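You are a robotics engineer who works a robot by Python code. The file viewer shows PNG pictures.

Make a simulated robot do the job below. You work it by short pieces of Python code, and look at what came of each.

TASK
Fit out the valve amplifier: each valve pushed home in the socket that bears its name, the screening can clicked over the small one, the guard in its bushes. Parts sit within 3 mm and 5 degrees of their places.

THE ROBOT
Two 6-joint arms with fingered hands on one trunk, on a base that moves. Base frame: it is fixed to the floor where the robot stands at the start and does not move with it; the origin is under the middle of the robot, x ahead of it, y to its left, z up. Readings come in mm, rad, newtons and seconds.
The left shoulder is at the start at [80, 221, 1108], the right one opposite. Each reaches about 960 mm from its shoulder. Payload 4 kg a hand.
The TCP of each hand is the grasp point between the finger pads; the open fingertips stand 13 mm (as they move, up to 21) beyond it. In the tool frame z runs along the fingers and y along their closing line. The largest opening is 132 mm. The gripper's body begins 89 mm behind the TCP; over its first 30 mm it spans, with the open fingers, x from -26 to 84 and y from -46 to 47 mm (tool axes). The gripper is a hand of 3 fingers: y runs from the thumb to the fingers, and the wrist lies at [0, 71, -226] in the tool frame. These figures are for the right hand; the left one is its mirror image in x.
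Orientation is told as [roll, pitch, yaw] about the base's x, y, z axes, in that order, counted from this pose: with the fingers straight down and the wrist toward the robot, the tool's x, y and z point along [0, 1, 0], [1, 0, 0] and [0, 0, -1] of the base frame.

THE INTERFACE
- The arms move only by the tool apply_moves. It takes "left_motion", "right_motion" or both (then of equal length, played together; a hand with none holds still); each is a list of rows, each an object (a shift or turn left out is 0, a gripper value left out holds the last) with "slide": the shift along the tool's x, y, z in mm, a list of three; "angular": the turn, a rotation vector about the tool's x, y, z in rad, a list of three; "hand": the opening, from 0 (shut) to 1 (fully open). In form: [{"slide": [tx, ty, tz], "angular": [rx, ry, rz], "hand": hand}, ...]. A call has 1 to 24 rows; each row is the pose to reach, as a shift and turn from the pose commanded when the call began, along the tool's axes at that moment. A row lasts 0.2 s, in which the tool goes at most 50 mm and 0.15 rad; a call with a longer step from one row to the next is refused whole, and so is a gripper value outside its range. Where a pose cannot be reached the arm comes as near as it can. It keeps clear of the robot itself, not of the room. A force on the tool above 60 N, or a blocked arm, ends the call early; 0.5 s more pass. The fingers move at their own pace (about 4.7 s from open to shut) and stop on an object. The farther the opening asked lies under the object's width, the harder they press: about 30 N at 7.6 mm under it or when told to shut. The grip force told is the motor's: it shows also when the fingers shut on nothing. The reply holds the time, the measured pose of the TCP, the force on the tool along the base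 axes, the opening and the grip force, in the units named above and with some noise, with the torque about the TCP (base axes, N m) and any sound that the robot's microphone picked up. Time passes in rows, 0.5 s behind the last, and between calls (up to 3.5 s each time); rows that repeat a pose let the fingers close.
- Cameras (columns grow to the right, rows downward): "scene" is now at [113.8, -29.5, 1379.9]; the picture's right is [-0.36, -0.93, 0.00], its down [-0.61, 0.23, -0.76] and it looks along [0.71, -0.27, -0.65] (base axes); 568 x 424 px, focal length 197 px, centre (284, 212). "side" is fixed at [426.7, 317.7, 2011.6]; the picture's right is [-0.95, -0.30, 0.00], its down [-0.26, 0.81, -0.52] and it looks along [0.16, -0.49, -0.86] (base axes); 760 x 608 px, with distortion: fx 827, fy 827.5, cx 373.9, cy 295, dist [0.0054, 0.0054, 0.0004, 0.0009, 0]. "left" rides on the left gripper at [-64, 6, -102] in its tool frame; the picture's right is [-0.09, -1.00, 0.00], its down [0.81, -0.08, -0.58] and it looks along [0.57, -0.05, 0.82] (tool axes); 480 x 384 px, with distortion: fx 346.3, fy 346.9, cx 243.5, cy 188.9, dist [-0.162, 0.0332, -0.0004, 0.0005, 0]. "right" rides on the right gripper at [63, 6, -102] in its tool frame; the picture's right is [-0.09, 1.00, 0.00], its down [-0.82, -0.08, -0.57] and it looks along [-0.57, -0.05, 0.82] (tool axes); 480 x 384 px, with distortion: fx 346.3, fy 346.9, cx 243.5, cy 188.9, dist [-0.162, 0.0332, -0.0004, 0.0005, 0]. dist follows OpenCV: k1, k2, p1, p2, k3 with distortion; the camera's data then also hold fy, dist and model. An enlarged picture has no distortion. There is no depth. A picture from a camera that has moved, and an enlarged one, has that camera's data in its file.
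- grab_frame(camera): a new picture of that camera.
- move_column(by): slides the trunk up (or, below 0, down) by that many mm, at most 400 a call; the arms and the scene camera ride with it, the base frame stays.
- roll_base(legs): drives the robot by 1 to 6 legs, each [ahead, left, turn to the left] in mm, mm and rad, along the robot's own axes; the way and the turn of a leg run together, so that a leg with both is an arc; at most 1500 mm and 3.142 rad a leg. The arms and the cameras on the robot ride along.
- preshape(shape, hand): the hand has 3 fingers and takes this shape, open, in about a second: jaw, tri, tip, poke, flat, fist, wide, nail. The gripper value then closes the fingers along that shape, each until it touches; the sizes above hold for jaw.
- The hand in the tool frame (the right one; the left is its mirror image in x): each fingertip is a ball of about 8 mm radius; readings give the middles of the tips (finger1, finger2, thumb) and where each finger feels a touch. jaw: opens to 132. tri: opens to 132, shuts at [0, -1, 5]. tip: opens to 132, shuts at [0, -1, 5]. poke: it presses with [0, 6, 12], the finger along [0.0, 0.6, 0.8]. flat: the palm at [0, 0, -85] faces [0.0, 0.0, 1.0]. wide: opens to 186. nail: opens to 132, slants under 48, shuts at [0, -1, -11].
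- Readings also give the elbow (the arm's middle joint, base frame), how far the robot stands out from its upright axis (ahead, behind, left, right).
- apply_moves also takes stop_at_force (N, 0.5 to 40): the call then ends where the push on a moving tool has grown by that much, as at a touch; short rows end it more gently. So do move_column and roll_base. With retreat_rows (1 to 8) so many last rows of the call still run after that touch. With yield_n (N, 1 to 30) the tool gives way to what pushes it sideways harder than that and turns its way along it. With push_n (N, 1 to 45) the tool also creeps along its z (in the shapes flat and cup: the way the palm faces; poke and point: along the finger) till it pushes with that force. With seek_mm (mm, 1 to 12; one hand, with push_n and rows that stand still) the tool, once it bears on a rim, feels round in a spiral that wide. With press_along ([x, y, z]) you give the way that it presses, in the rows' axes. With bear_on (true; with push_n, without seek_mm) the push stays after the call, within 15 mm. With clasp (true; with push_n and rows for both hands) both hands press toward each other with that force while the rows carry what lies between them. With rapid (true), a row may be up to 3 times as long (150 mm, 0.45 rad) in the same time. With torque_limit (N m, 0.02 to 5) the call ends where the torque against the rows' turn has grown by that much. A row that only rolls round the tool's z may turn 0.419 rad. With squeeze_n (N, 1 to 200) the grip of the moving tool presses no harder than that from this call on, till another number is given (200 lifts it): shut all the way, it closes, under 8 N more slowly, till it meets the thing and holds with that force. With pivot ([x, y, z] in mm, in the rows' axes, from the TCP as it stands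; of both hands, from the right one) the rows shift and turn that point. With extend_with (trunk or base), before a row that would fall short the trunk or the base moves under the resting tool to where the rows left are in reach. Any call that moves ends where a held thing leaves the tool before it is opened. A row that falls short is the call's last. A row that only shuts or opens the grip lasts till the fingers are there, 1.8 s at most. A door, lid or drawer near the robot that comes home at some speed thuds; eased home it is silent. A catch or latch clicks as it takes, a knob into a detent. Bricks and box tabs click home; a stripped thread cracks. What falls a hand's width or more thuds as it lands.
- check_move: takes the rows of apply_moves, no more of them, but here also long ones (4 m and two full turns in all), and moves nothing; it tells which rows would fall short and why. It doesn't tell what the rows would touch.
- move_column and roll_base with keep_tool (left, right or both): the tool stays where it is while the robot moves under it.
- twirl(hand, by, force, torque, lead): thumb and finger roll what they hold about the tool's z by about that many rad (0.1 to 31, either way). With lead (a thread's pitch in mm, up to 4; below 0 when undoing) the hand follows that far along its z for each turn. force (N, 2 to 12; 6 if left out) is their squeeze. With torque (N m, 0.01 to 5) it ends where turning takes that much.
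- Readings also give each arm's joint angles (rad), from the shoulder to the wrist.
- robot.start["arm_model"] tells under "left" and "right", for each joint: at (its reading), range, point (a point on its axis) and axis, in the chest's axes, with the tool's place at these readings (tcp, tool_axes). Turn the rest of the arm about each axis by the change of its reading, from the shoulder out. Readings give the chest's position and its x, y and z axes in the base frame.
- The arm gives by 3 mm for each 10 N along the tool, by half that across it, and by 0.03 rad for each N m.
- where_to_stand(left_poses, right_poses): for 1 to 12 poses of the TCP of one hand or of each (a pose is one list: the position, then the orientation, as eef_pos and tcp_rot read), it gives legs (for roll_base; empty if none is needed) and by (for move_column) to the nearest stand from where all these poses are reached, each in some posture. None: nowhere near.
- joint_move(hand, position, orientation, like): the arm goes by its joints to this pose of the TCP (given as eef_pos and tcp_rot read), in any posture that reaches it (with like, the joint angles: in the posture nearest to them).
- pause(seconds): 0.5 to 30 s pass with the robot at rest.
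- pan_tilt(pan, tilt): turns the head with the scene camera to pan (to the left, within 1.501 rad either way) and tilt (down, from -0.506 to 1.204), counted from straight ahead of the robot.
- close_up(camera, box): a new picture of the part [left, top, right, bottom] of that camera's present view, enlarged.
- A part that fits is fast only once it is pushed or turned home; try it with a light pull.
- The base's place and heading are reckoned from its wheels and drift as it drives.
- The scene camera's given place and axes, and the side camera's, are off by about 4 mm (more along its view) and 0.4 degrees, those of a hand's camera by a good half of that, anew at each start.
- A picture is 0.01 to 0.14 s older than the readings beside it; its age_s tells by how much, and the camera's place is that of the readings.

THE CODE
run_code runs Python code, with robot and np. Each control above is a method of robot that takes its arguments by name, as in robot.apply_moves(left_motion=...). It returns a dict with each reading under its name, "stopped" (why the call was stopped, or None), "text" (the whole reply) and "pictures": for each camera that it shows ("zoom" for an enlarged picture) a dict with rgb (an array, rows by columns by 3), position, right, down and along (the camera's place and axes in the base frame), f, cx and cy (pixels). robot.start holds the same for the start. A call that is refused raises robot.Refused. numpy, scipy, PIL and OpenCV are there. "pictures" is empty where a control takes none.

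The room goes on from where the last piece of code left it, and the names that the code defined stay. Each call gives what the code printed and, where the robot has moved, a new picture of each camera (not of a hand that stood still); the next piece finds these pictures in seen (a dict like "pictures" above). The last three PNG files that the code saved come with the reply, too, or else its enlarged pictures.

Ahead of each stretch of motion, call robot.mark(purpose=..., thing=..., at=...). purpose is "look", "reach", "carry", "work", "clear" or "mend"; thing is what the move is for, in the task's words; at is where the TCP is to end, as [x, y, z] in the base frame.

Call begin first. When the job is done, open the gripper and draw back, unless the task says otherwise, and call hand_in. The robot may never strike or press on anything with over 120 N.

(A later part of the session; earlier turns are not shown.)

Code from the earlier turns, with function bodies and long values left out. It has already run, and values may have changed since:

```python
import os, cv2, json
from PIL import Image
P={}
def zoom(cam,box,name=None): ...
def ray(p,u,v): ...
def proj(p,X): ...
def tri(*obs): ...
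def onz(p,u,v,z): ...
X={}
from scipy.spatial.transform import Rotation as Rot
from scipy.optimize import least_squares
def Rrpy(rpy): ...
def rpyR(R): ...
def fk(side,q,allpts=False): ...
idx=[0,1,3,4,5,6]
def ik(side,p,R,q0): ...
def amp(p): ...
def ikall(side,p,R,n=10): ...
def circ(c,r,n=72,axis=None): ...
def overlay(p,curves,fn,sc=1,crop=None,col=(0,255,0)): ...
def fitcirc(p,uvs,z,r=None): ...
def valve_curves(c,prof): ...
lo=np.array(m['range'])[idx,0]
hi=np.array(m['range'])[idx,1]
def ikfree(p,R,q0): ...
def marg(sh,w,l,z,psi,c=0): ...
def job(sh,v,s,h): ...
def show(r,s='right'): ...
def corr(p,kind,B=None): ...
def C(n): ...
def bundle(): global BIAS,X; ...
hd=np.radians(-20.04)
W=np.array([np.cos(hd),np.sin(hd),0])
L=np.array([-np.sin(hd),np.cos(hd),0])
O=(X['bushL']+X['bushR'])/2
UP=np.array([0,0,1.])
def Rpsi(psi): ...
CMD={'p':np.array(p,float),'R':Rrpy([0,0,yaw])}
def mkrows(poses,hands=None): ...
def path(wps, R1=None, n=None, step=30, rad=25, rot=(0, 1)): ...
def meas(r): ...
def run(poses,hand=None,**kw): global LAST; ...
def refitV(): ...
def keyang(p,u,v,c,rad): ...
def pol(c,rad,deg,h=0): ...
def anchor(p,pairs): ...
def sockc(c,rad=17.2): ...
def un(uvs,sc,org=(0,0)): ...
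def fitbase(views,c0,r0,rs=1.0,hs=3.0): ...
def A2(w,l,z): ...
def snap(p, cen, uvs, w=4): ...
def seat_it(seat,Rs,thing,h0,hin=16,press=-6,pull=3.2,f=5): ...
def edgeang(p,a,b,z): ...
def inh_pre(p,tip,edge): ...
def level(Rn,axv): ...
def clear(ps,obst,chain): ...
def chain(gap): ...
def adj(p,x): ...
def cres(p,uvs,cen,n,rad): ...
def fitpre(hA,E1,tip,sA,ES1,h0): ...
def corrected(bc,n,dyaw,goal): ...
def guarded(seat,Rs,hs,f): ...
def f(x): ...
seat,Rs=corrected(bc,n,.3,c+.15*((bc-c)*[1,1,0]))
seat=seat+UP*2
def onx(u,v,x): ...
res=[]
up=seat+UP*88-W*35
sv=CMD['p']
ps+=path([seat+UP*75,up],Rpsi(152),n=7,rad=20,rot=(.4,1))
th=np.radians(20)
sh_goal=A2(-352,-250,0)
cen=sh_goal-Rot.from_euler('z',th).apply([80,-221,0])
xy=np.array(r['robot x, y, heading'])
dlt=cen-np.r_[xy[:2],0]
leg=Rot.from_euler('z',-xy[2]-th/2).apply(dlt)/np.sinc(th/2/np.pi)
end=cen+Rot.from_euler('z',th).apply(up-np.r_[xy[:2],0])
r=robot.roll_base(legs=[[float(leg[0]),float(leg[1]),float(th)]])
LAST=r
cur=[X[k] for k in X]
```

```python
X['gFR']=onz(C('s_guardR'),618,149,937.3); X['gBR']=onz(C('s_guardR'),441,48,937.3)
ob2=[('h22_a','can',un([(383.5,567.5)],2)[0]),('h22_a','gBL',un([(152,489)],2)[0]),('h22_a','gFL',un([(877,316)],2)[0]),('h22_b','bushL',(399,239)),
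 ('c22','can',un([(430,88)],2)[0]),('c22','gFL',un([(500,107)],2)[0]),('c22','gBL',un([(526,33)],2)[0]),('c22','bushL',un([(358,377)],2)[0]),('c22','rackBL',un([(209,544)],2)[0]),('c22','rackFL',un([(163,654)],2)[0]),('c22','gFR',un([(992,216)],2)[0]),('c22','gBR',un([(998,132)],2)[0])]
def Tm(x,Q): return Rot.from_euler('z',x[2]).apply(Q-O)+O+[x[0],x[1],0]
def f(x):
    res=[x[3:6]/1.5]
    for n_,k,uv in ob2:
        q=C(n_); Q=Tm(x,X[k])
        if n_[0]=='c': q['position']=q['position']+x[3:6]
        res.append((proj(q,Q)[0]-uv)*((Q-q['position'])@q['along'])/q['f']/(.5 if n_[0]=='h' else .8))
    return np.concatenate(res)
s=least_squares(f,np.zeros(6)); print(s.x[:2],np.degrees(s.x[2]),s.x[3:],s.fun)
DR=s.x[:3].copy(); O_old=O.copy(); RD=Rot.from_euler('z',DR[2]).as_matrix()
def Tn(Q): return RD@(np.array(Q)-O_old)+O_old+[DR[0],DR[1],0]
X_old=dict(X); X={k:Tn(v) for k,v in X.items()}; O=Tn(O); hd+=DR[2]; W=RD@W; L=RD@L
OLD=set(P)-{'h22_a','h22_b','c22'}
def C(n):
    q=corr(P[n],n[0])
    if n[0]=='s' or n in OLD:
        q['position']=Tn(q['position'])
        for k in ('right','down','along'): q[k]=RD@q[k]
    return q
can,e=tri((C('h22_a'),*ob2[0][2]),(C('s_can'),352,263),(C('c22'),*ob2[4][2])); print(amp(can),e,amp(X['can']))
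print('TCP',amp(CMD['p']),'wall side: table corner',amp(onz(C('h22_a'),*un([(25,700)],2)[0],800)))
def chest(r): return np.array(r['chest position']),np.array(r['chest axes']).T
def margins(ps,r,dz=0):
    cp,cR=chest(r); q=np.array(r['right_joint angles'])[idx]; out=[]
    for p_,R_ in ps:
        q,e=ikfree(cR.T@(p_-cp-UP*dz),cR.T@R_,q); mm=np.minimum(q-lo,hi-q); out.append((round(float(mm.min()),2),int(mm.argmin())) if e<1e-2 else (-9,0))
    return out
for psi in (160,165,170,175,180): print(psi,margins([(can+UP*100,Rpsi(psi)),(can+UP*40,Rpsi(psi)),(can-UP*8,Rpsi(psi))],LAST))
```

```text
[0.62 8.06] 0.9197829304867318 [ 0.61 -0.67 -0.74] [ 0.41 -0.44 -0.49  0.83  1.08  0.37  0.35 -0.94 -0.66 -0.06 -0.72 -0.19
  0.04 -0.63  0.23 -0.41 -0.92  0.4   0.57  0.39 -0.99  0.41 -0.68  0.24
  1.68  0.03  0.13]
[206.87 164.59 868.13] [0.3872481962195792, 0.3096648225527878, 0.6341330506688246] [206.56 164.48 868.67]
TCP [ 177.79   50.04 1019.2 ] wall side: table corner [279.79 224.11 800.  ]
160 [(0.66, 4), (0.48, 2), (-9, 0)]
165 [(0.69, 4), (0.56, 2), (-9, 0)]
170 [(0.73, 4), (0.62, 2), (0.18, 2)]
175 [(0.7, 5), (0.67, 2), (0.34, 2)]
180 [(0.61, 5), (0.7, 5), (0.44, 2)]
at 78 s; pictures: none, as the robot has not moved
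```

```python
Rg=Rpsi(175); g=can-UP*8-Rg@[-.5,.6,0]
robot.mark(purpose='reach',thing='screening can',at=list(g))
b=g.copy(); b[2]=985
r=run(path([b-W*6,g+UP*24],Rg,n=11,rad=35),hand=47/132)
r=run([(g+UP*h,Rg) for h in (19,14,9,4,0)],stop_at_force=5)
zoom('right',[130,50,360,234],'h23_v'); zoom('side',[65,270,190,370],'s23')
```

```text
t 80.8 stopped None pos [993.4, -163.1, 883.4] rot [0.005, -0.003, 2.721] F [-0.3, -0.3, 0.0] M [0.03, 0.01, -0.02] gap 47.4 grip 0.1 tips [[12.3, 32.3, 5.9], [-12.5, 31.7, 4.4], [0.0, -32.7, 4.0]] q [-0.014, 0.852, 0.0, 0.63, -0.565, -1.03, -2.159] chest [177.5, -192.5, 1397.0]
   right joints allow a turn about the tool's z of [0.175, -0.524]
  off [ 1.26 -1.31 -0.73]
   ["right joints allow a turn about the tool's z of: [0.175, -0.524]"]
t 83.0 stopped None pos [991.5, -164.5, 859.5] rot [0.004, -0.002, 2.721] F [0.5, -0.1, 0.8] M [0.0, 0.01, 0.03] gap 47.4 grip 0.0 tips [[12.3, 32.3, 5.9], [-12.5, 31.7, 4.4], [0.0, -32.7, 4.0]] q [-0.012, 0.89, 0.0, 0.487, -0.604, -0.942, -2.091] chest [177.4, -192.5, 1397.1]
   right joints allow a turn about the tool's z of [0.0, -0.524]
  off [-0.64 -2.71 -0.63]
   ["right joints allow a turn about the tool's z of: [0.0, -0.524]"]
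at 83 s; pictures: scene, right, side, 133_zoom.png, 134_zoom.png
```

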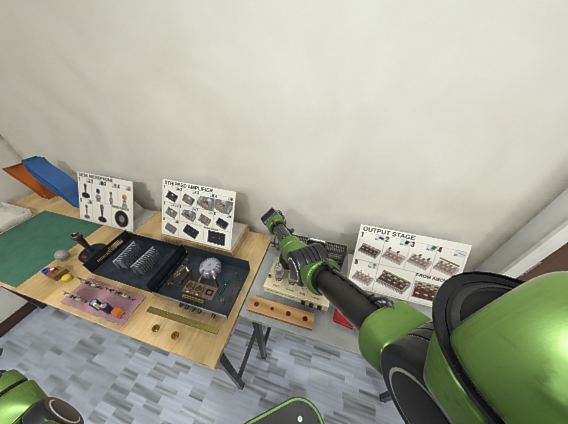

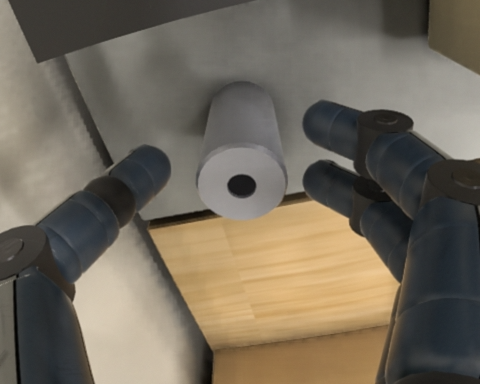

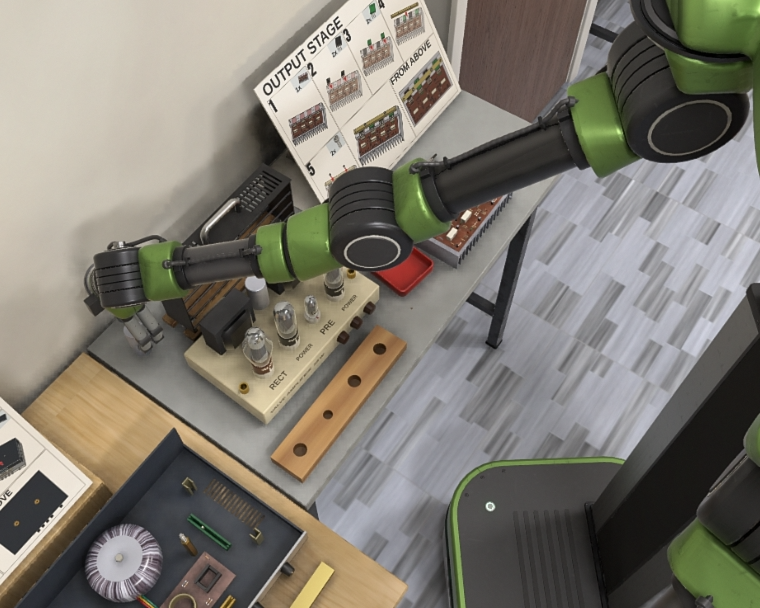

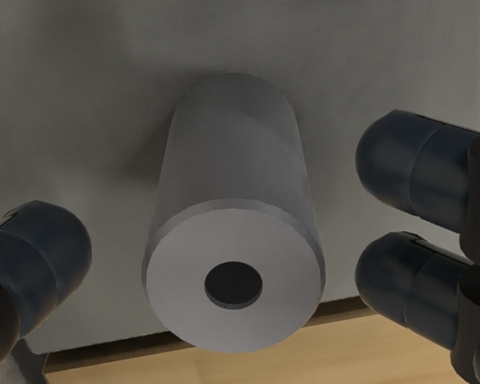

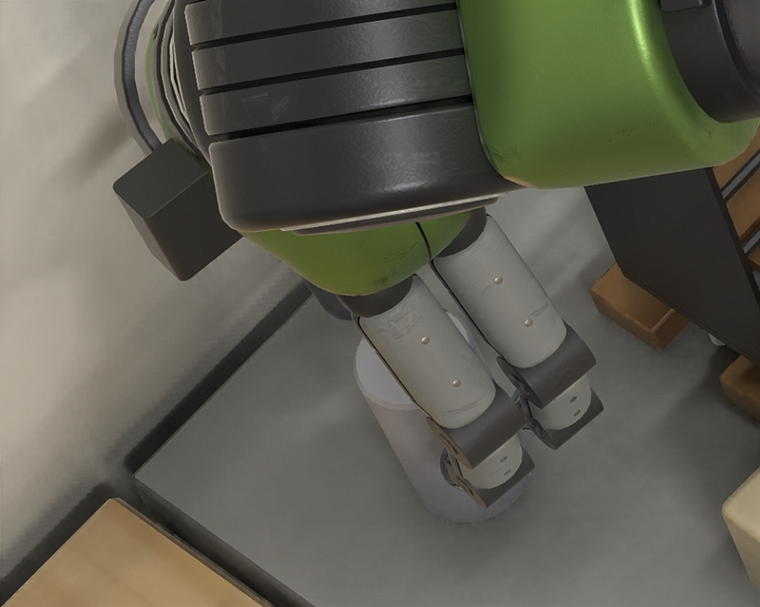

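```python
pp,RR=meas(LAST); q=C('h23_v')
top0=RR.T@(onz(q,234,285,can[2])-pp); e_=snap(q,can-UP*66,[(233,72),(205,78),(184,96),(262,78),(284,96)]); cb,cr=fitcirc(q,e_,801.5,15.05); bot0=RR.T@(cb-pp); print(top0,bot0)
for z in (866,868,870): print(z,fitcirc(q,snap(q,can,[(142,280),(326,280),(165,226),(303,228)]),z-1.5)[1])
```

```text
[ 0.3  -0.55 -8.63] [-1.48 -1.28 57.99]
866 14.96888620045804
868 14.654687941725282
870 14.340489683184224
at 83 s; pictures: none, as the robot has not moved
```

```python
g=g+Rg@[-.3,-.8,0]
r=run([(g,Rg)],hand=0,squeeze_n=16)
zoom('right',[130,50,360,234],'h24_v')
Image.fromarray(cv2.resize(np.hstack([P['h23_v']['rgb'],P['h24_v']['rgb']]),None,fx=1.5,fy=1.5,interpolation=cv2.INTER_CUBIC)).save('a.png')
```

```text
t 84.8 stopped None pos [992.3, -164.3, 859.7] rot [0.004, -0.003, 2.721] F [0.2, 0.2, 0.3] M [0.02, -0.03, 0.0] gap 25.4 grip 11.2 tips [[12.4, 18.0, 4.2], [-12.1, 22.7, 4.4], [-0.7, -19.4, 3.0]] q [-0.012, 0.901, 0.0, 0.464, -0.607, -0.93, -2.084] chest [177.4, -192.5, 1397.0]
   right_touch [[6.4, 14.5, 4.5], [-9.9, 16.5, 4.2], [-0.9, -12.3, 3.3]]
   right joints allow a turn about the tool's z of [0.0, -0.524]
  off [-0.7  -2.45 -0.43]
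   ['right_touch: [[6.4, 14.5, 4.5], [-9.9, 16.5, 4.2], [-0.9, -12.3, 3.3]]', "right joints allow a turn about the tool's z of: [0.0, -0.524]"]
at 85 s; pictures: scene, right, side, a.png
```

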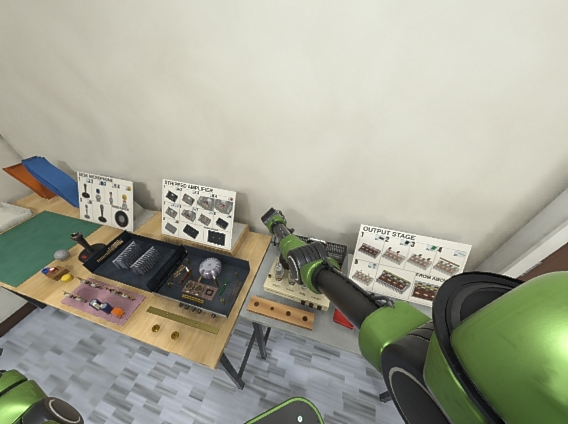

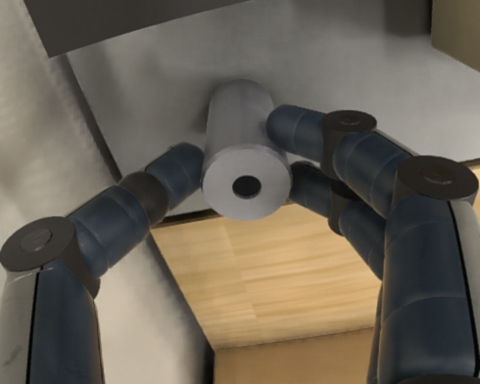

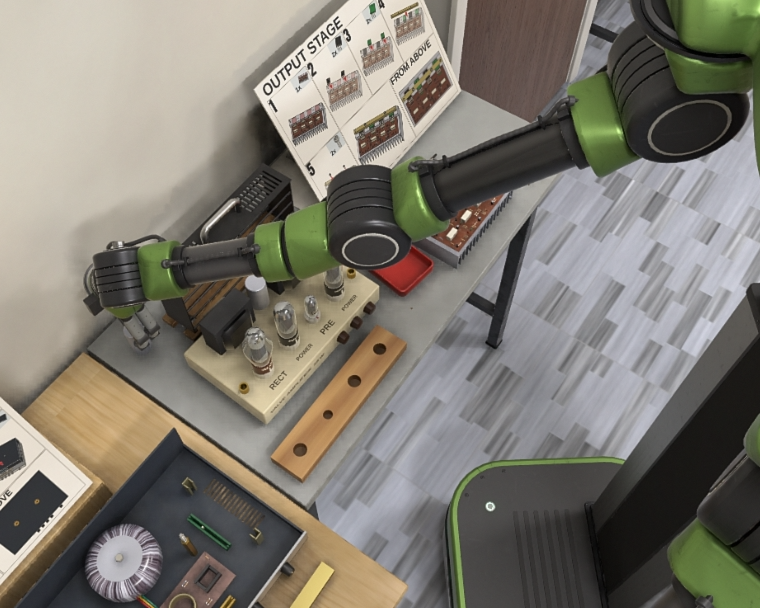

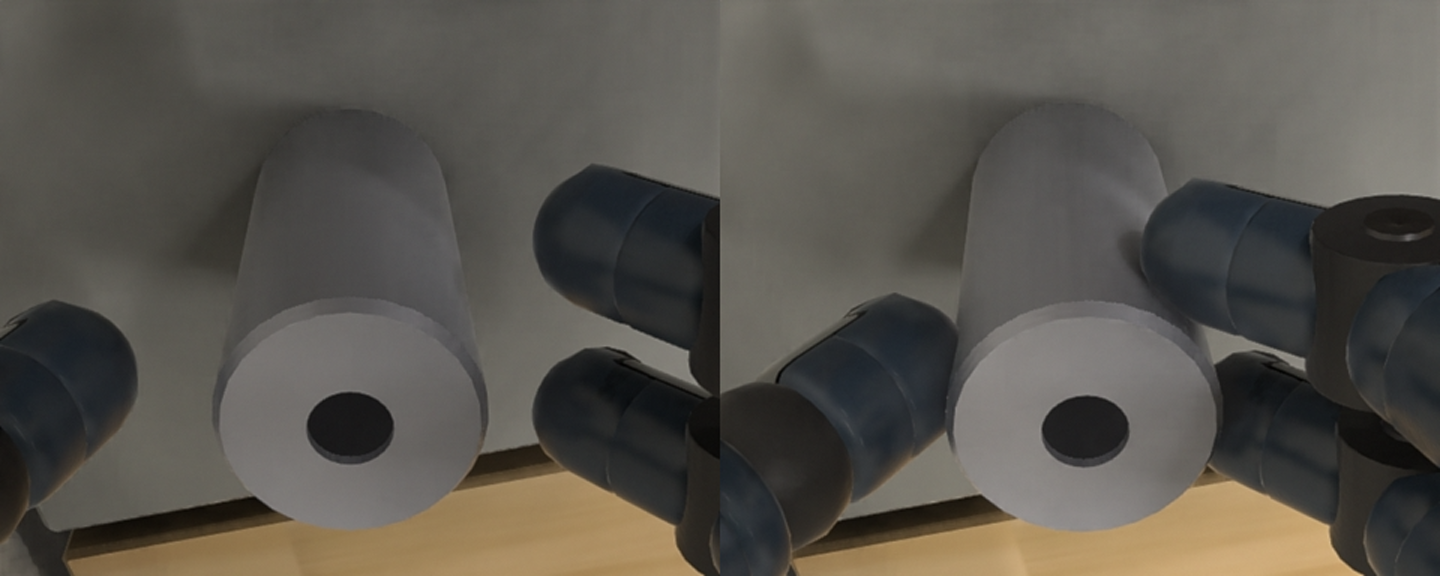

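```python
pp,RR=meas(LAST); q=C('h24_v'); o_=(-480,0)
top1=RR.T@(onz(q,*un([(1085.5,431.5)],1.5,o_)[0],can[2])-pp); e_=snap(q,can-UP*66,un([(1065,103),(1022,112),(990,139),(1108,112),(1142,139)],1.5,o_),w=2); bot1=RR.T@(fitcirc(q,e_,801.5,15.05)[0]-pp); print(top1,bot1)
axv=(top1-bot1)-(top0-bot0)+RR.T@UP*66.6; axv/=np.linalg.norm(axv); print(np.degrees(axv[:2]))
c=X['PRE']; Rs=level(Rpsi(172),axv); inh=np.array([-.5,0,59.]); tgt=c+UP*60-Rs@inh
zc=1016; a=g.copy()-W*6; a[2]=zc
ps=[(g+UP*h,Rg) for h in (3,10)]
sv=CMD['p']; CMD['p']=g+UP*10; ps+=path([a,A2(55,-22,zc),tgt+UP*(zc-tgt[2]),tgt],Rs,n=22,rot=(.3,.8),rad=32); CMD['p']=sv
OB={'RECT':(X['RECT'],22.5,975),'POW1':(X['POW1'],16.5,965),'POW2':(X['POW2'],16.5,965),'gFL':(X['gFL'],1,938),'gBL':(X['gBL'],1,938),'tr':(A2(85,60,0),50,925)}
cl=clear(ps,OB,chain(25)+[(np.array([0,0,z]),15.2) for z in (10,25,40,50,56)]); print(cl); mg=margins(ps,LAST); print(min(mg))
robot.mark(purpose='carry',thing='screening can',at=list(tgt))
cl2={k:v for k,v in cl.items() if k[0]!='g'}
if min(cl2.values())>6 and min(mg)[0]>.03 and min(clear(ps[4:],OB,chain(25)+[(np.array([0,0,z]),15.2) for z in (10,25,40,50,56)]).values())>6:
    r=run(ps)
    zoom('right',[130,10,360,234],'h25_v'); zoom('side',[250,240,375,340],'s25'); zoom('scene',[250,225,344,295],'c25')
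    overlay(C('h25_v'),[],'a.png',2.5); overlay(C('s25'),[],'b.png',2,crop=[200,100,600,560]); overlay(C('c25'),[],'c.png')
```

```text
[-1.18  1.1  -8.43] [-0.93 -1.47 58.19]
[-1.51  1.75]
{'RECT': 57.3, 'POW1': 24.2, 'POW2': 23.4, 'gFL': 7.3, 'gBL': 13.8, 'tr': 19.8}
(0.23, 4)
t 90.9 stopped None pos [732.8, -282.5, 978.9] rot [-0.024, -0.032, 2.673] F [0.7, -0.1, 0.4] M [0.01, -0.01, 0.05] gap 25.6 grip 11.5 tips [[11.6, 18.3, 4.2], [-11.6, 22.4, 5.1], [-0.7, -19.4, 3.0]] q [0.049, 0.087, 0.0, 2.145, -0.44, -1.696, -2.525] chest [175.7, -192.8, 1397.9]
   right_touch [[7.1, 13.9, 4.2], [-9.6, 17.6, 4.4], [-0.8, -12.5, 3.3]]
   right joints allow a turn about the tool's z of [0.524, -0.524]
  off [-0.84 -1.18 -1.7 ]
   ['right_touch: [[7.1, 13.9, 4.2], [-9.6, 17.6, 4.4], [-0.8, -12.5, 3.3]]', "right joints allow a turn about the tool's z of: [0.524, -0.524]"]
at 91 s; pictures: scene, right, side, a.png, b.png, c.png
```

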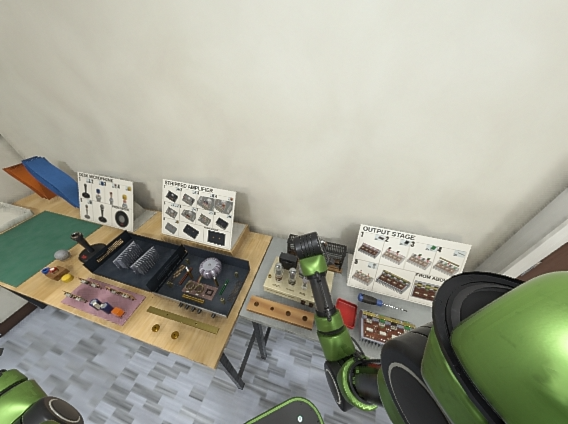

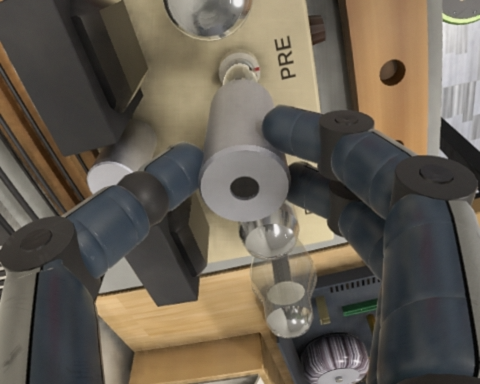

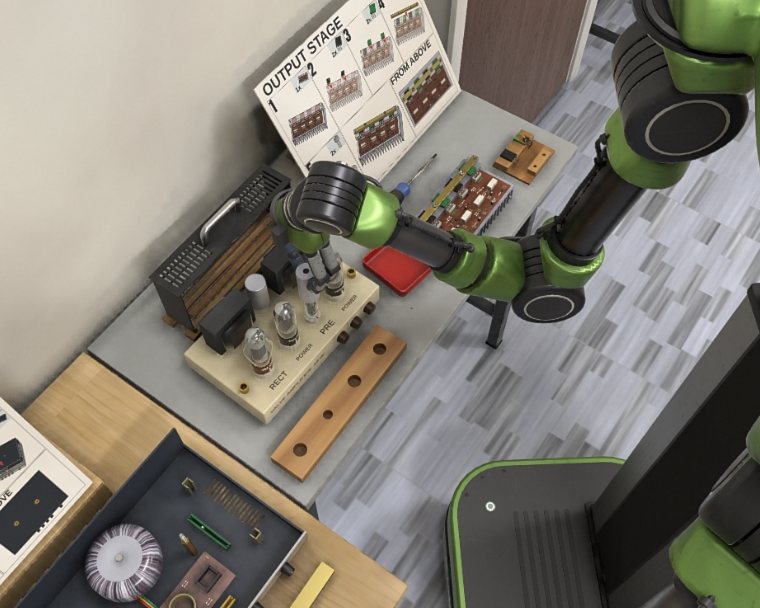

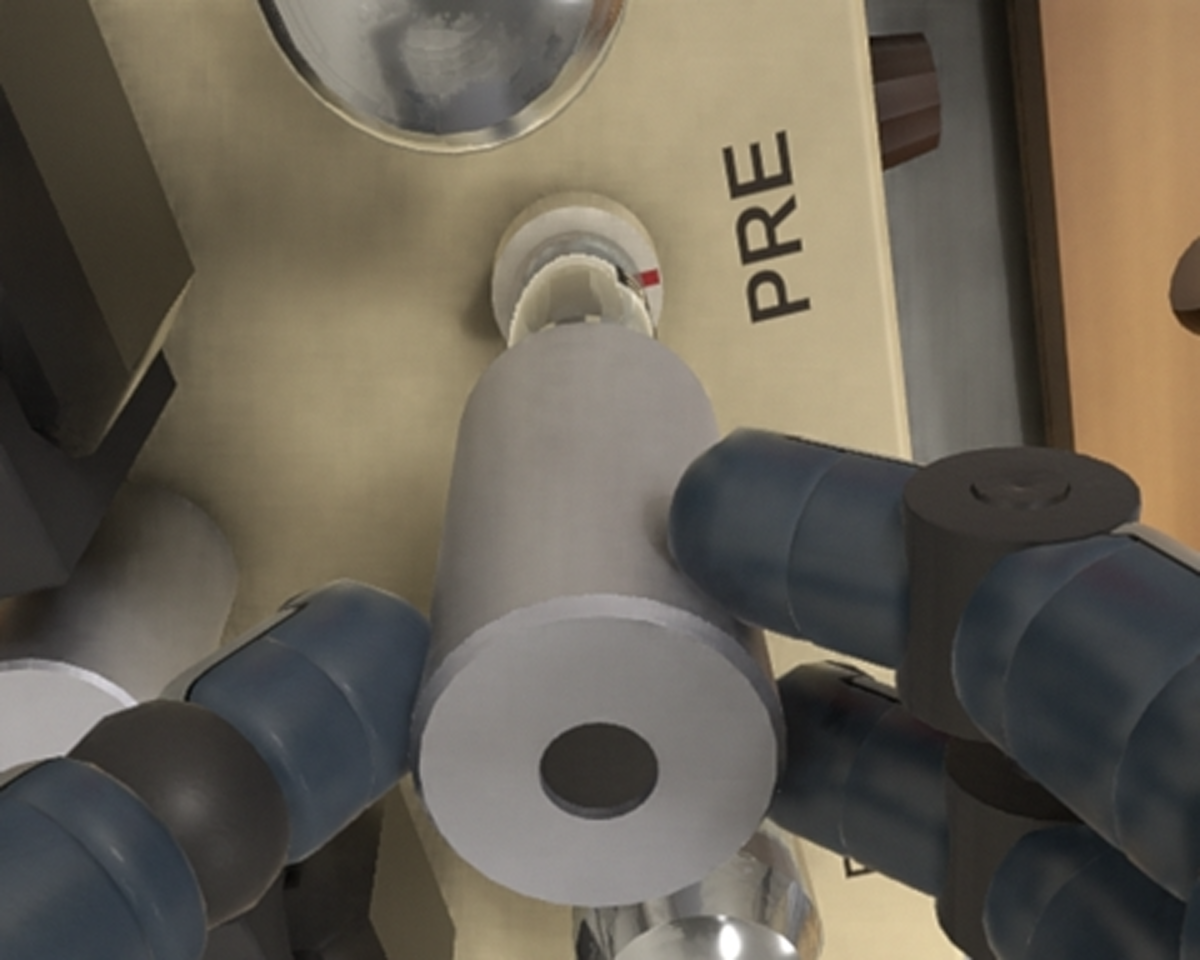

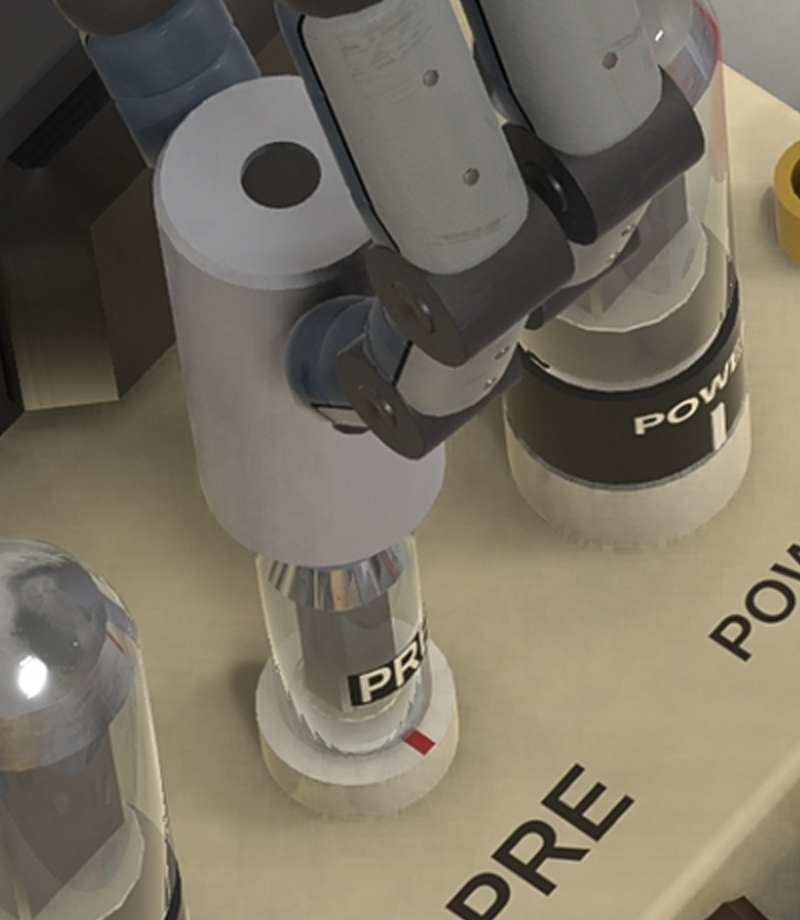

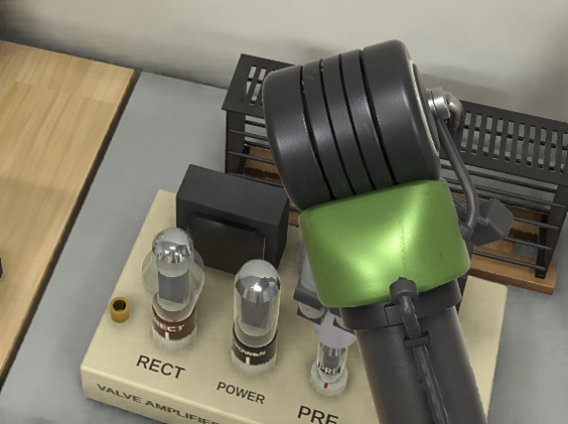

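```python
def anchor_rim(p,rim,cen,rad,pairs):
    def f(x):
        q=adj(p,np.r_[x,0,0,0]); return np.r_[x/1.,cres(q,rim,cen,UP,rad)/.12,np.concatenate([proj(q,a_)[0]-b_ for a_,b_ in pairs]+[[]])]
    s=least_squares(f,np.zeros(3)); print('anchor',s.x,np.abs(s.fun[3:]).max()); return adj(p,np.r_[s.x,0,0,0])
hA=anchor_rim(C('h25_v'),un([(577,207),(492,290),(663,290),(520,229),(635,230)],2.5),c,12.95,[(pol(c,10.7,0),un([(648,279)],2.5)[0])])
sA=anchor_rim(C('s25'),un([(357,785),(256,705),(290,764),(420,766),(456,700)],2,(200,100)),c,12.95,[(pol(c,10.7,0),un([(419,742)],2,(200,100))[0])])
def fitcan(hA,hb,ht,sA,sb,st,h0):
    def f(x):
        n=UP+x[3]*W+x[4]*L; n/=np.linalg.norm(n); b=c+x[0]*W+x[1]*L+x[2]*UP; t=b+n*x[5]
        return np.r_[(x[2]-h0)/3,(x[5]-66.6)/1.,(x[6]-15.05)/.1,proj(hA,t)[0]-ht,(proj(sA,t)[0]-st)/.7,cres(hA,hb,b,n,x[6])/.15,cres(sA,sb,b,n,x[6])/.2]
    s=least_squares(f,[0,0,h0,0,0,66.6,15]); x=s.x; print('w,l,h',x[:3],'tilt',np.degrees(x[3:5]),x[5:],'maxres',np.abs(s.fun).max())
    n=UP+x[3]*W+x[4]*L; return c+x[0]*W+x[1]*L+x[2]*UP,n/np.linalg.norm(n)
hb=snap(hA,c+UP*60,un([(595,323),(540,332),(495,360),(470,398),(660,345),(700,385)],2.5),w=2); ht=un([(599,771)],2.5)[0]
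sb=snap(sA,c+UP*60,un([(208,505),(235,542),(330,567),(385,551),(425,515),(444,475)],2,(200,100)),w=2); st=un([(281,175)],2,(200,100))[0]
bc,n=fitcan(hA,hb,ht,sA,sb,st,59)
print('chassis z',[ (z,fitcirc(sA,un([(262,745),(300,800),(358,816),(415,800),(458,745)],2,(200,100)),z,12.95)[0]-c) for z in (850,852,854)])
```

```text
anchor [-0.53  0.59 -0.8 ] 0.9553433999834215
anchor [ 0.31 -0.29 -0.26] 3.5108137052890362
w,l,h [ 0.19 -0.35 59.1 ] tilt [ 0.86 -0.6 ] [65.53 15.29] maxres 3.0639218488563014
chassis z [(850, array([  1.  ,  -1.72, -11.66])), (852, array([ 0.47, -0.71, -9.66])), (854, array([-0.07,  0.3 , -7.66]))]
at 91 s; pictures: none, as the robot has not moved
```

```python
seat,Rs=corrected(bc,n,0,c); seat=seat+.4*np.array([-.84,-1.18,0])
robot.mark(purpose='carry',thing='screening can',at=list(seat-UP*9))
r=guarded(seat,Rs,[55,50,45,40,35,30,25,20,15,10,6,4],4)
zoom('right',[130,10,360,234],'h26_v'); zoom('side',[250,240,375,340],'s26')
overlay(C('h26_v'),[],'a.png',2.5); overlay(C('s26'),[],'b.png',3,crop=[250,260,520,540])
```

```text
t 93.8 stopped None pos [733.3, -281.5, 923.9] rot [-0.017, -0.015, 2.668] F [0.7, -0.8, -0.6] M [-0.02, -0.04, 0.01] gap 24.3 grip 11.4 tips [[11.3, 18.2, 4.2], [-12.4, 22.2, 4.0], [0.8, -19.6, 4.0]] q [0.037, 0.014, 0.0, 2.051, -0.459, -1.541, -2.445] chest [175.6, -192.8, 1397.9]
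   right_touch [[7.1, 13.2, 4.0], [-9.7, 15.4, 4.1], [-1.1, -12.1, 4.1]]
   right joints allow a turn about the tool's z of [0.873, -0.524]
  off [ 0.7  -0.99 -1.64]
   ['right_touch: [[7.1, 13.2, 4.0], [-9.7, 15.4, 4.1], [-1.1, -12.1, 4.1]]', "right joints allow a turn about the tool's z of: [0.873, -0.524]"]
height [ 0.7  -0.99  2.36]
at 94 s; pictures: scene, right, side, a.png, b.png
```

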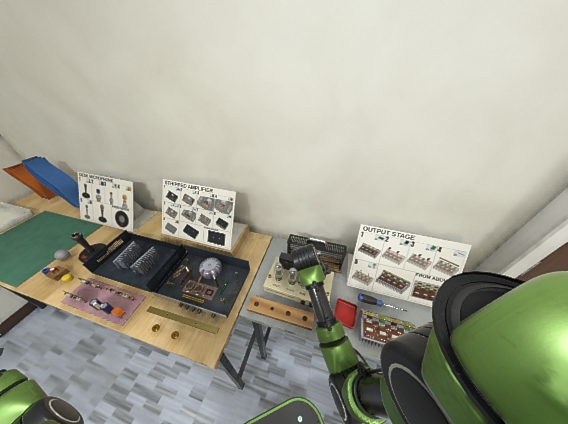

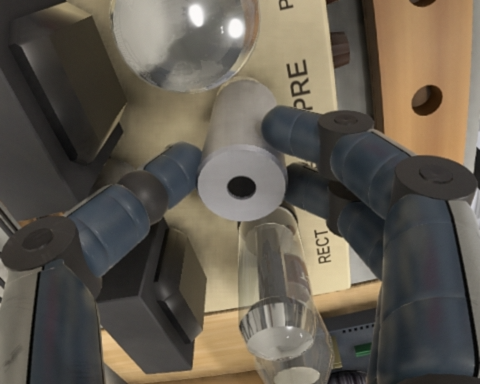

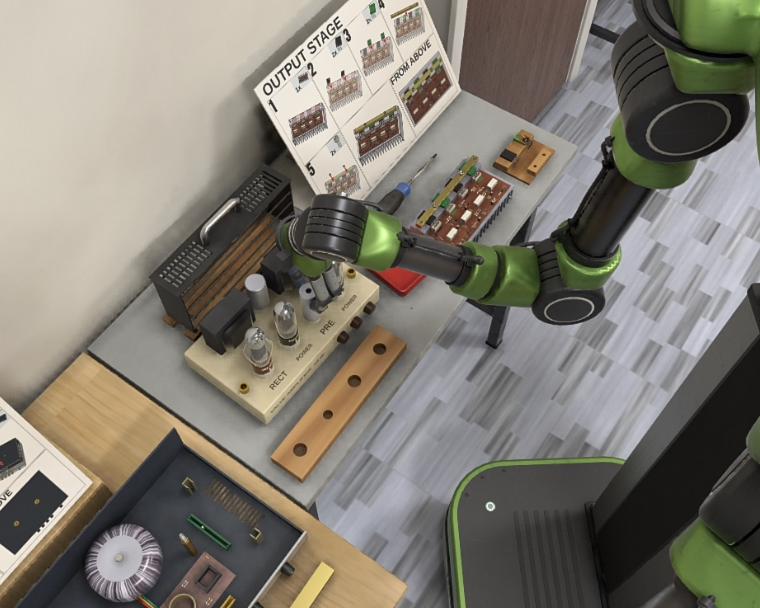

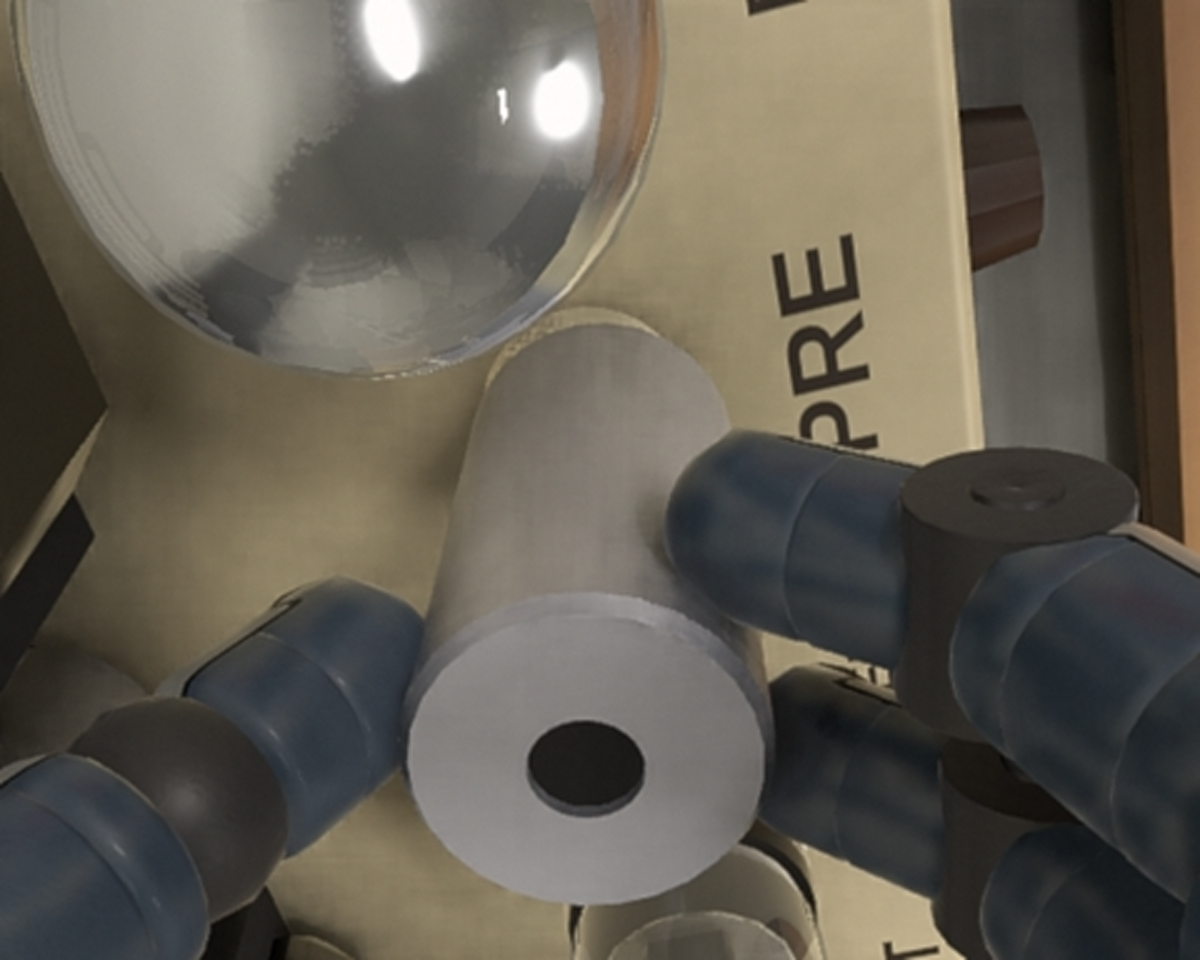

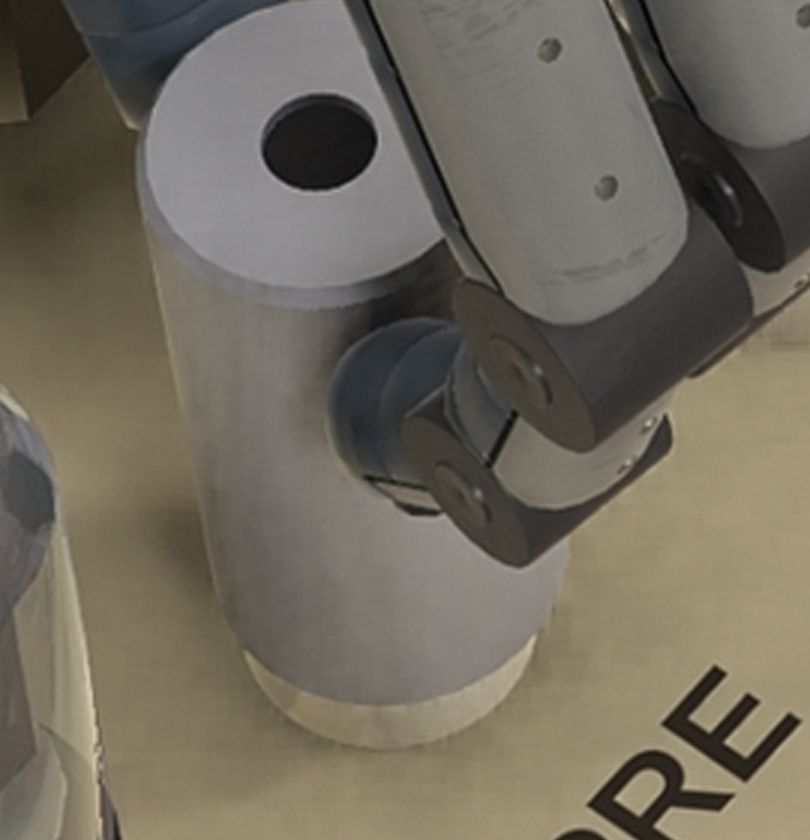

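```python
zch=852.7
E3=[onz(hA,u,v,zch) for u,v in un([(722,148),(787,131)],2.5)]
hA2=anchor_rim(C('h26_v'),un([(595,307),(640,320),(500,351)],2.5),np.r_[c[:2],zch],12.95,list(zip(E3,un([(771,256),(851,234)],2.5))))
sB=C('s26'); sB['position']=sA['position']
hb=snap(hA2,c+UP*4,un([(605,324),(555,332),(510,360),(487,392),(670,345),(712,388)],2.5),w=2); ht=un([(586,768)],2.5)[0]
sb=snap(sB,c+UP*4,un([(250,654),(300,690),(375,706),(450,694),(520,650),(560,590)],3,(250,260)),w=2); st=un([(320,142)],3,(250,260))[0]
bc,n=fitcan(hA2,hb,ht,sB,sb,st,4)
print('socket foot',amp(fitcirc(sB,un([(250,670),(300,725),(385,748),(480,718),(530,660)],3,(250,260)),zch,12.95)[0])-amp(c))
```

```text
anchor [-0.85  0.97  0.15] 0.9072908593998932
w,l,h [-1.48  0.29  4.2 ] tilt [ 2.1  -0.68] [65.9  15.23] maxres 1.960901768896747
socket foot [ 0.21  0.14 -8.96]
at 94 s; pictures: none, as the robot has not moved
```

```python
seat,Rs=corrected(bc,n,0,c); seat=seat-UP*9
robot.mark(purpose='work',thing='screening can',at=list(seat))
r=run(path([seat+UP*12],Rs,n=2))
r=guarded(seat,Rs,[10,8,6,4,2,0],5)
zoom('right',[130,10,360,234],'h27_v'); zoom('side',[250,240,375,340],'s27')
overlay(C('h27_v'),[],'a.png',1.5); overlay(C('s27'),[],'b.png',3,crop=[250,260,520,540])
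```

```text
t 94.6 stopped None pos [731.7, -280.0, 923.3] rot [-0.012, 0.026, 2.667] F [-0.2, 0.1, -0.6] M [0.0, -0.02, 0.04] gap 24.3 grip 11.0 tips [[11.3, 18.2, 4.2], [-12.4, 22.2, 4.0], [0.8, -19.6, 4.0]] q [0.014, -0.005, 0.0, 2.059, -0.496, -1.513, -2.424] chest [175.5, -192.8, 1397.9]
   right_touch [[6.8, 13.0, 3.8], [-10.4, 16.6, 4.2], [-0.8, -12.8, 3.4]]
   right joints allow a turn about the tool's z of [0.873, -0.524]
  off [-0.36 -0.12 -1.08]
   ['right_touch: [[6.8, 13.0, 3.8], [-10.4, 16.6, 4.2], [-0.8, -12.8, 3.4]]', "right joints allow a turn about the tool's z of: [0.873, -0.524]"]
t 96.2 stopped None pos [732.2, -280.0, 911.7] rot [-0.014, 0.026, 2.667] F [1.0, -1.0, 0.6] M [-0.02, 0.01, 0.0] gap 24.3 grip 11.3 tips [[11.8, 18.7, 4.0], [-12.4, 22.2, 4.0], [-0.5, -19.3, 3.7]] q [0.012, -0.019, 0.0, 2.037, -0.499, -1.482, -2.407] chest [175.4, -192.8, 1398.0]
   right_touch [[7.2, 14.1, 4.4], [-10.2, 17.1, 4.4], [-0.5, -12.6, 3.7]]
   right joints allow a turn about the tool's z of [0.873, -0.524]
  off [ 0.14 -0.12 -0.68]
   ['right_touch: [[7.2, 14.1, 4.4], [-10.2, 17.1, 4.4], [-0.5, -12.6, 3.7]]', "right joints allow a turn about the tool's z of: [0.873, -0.524]"]
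height [ 0.14 -0.12 -0.68]
at 96 s; pictures: scene, right, side, a.png, b.png
```

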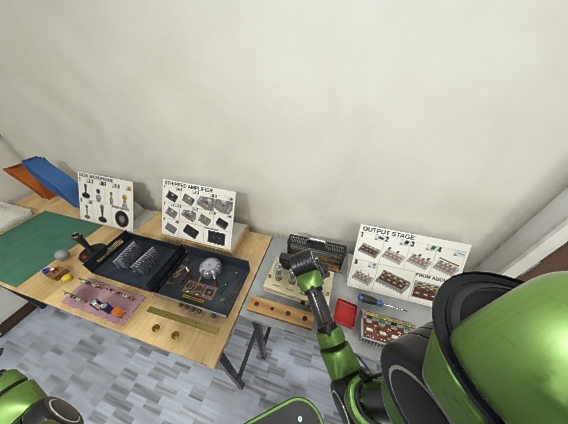

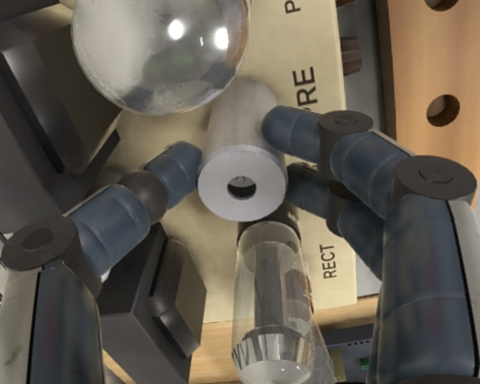

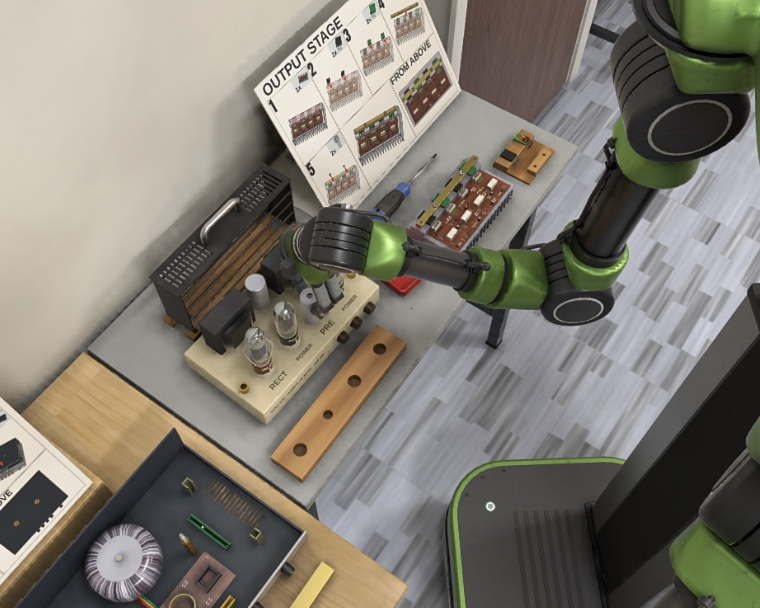

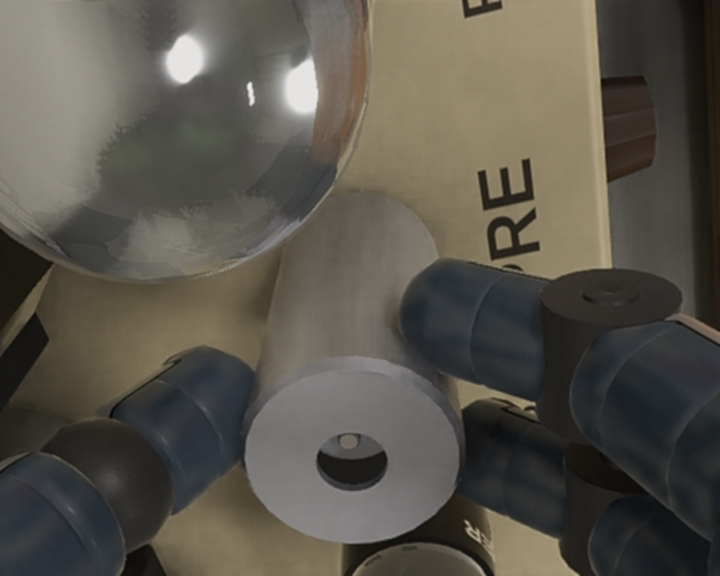

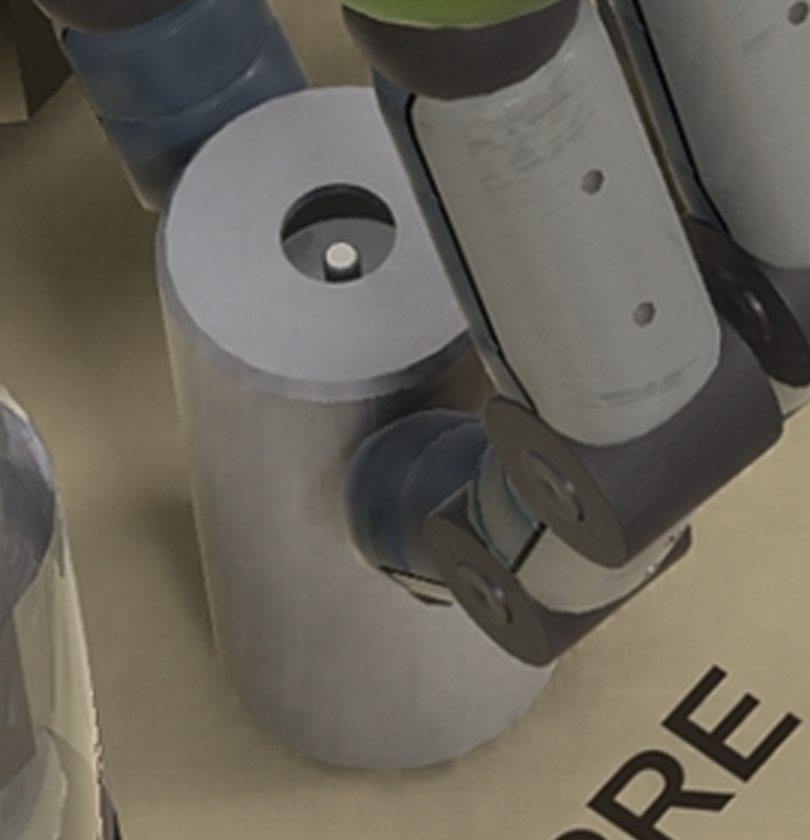

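```python
robot.mark(purpose='work',thing='screening can',at=list(seat-UP*1))
r=guarded(seat,Rs,[-1.5,-3,-4.5,-6],14)
zoom('side',[250,240,375,340],'s28'); overlay(C('s28'),[],'b.png',3,crop=[250,260,520,540])
```

```text
t 97.3 stopped None pos [732.2, -280.5, 909.7] rot [-0.017, 0.028, 2.669] F [0.6, -2.8, 9.1] M [0.0, -0.01, 0.01] gap 24.7 grip 16.3 tips [[11.7, 16.7, 4.0], [-12.4, 22.2, 4.0], [-0.5, -19.3, 3.7]] q [0.014, -0.019, 0.0, 2.03, -0.497, -1.471, -2.403] chest [173.5, -192.2, 1397.5]
   right_touch [[8.0, 12.8, 3.6], [-9.5, 17.0, 4.1], [-0.4, -12.7, 4.1]]
   right joints allow a turn about the tool's z of [0.873, -0.524]
   heard snap
  off [ 0.14 -0.62  3.32]
   ['right_touch: [[8.0, 12.8, 3.6], [-9.5, 17.0, 4.1], [-0.4, -12.7, 4.1]]', "right joints allow a turn about the tool's z of: [0.873, -0.524]", 'heard: snap']
height [ 0.14 -0.62 -2.68]
at 97 s; pictures: scene, side, b.png
```

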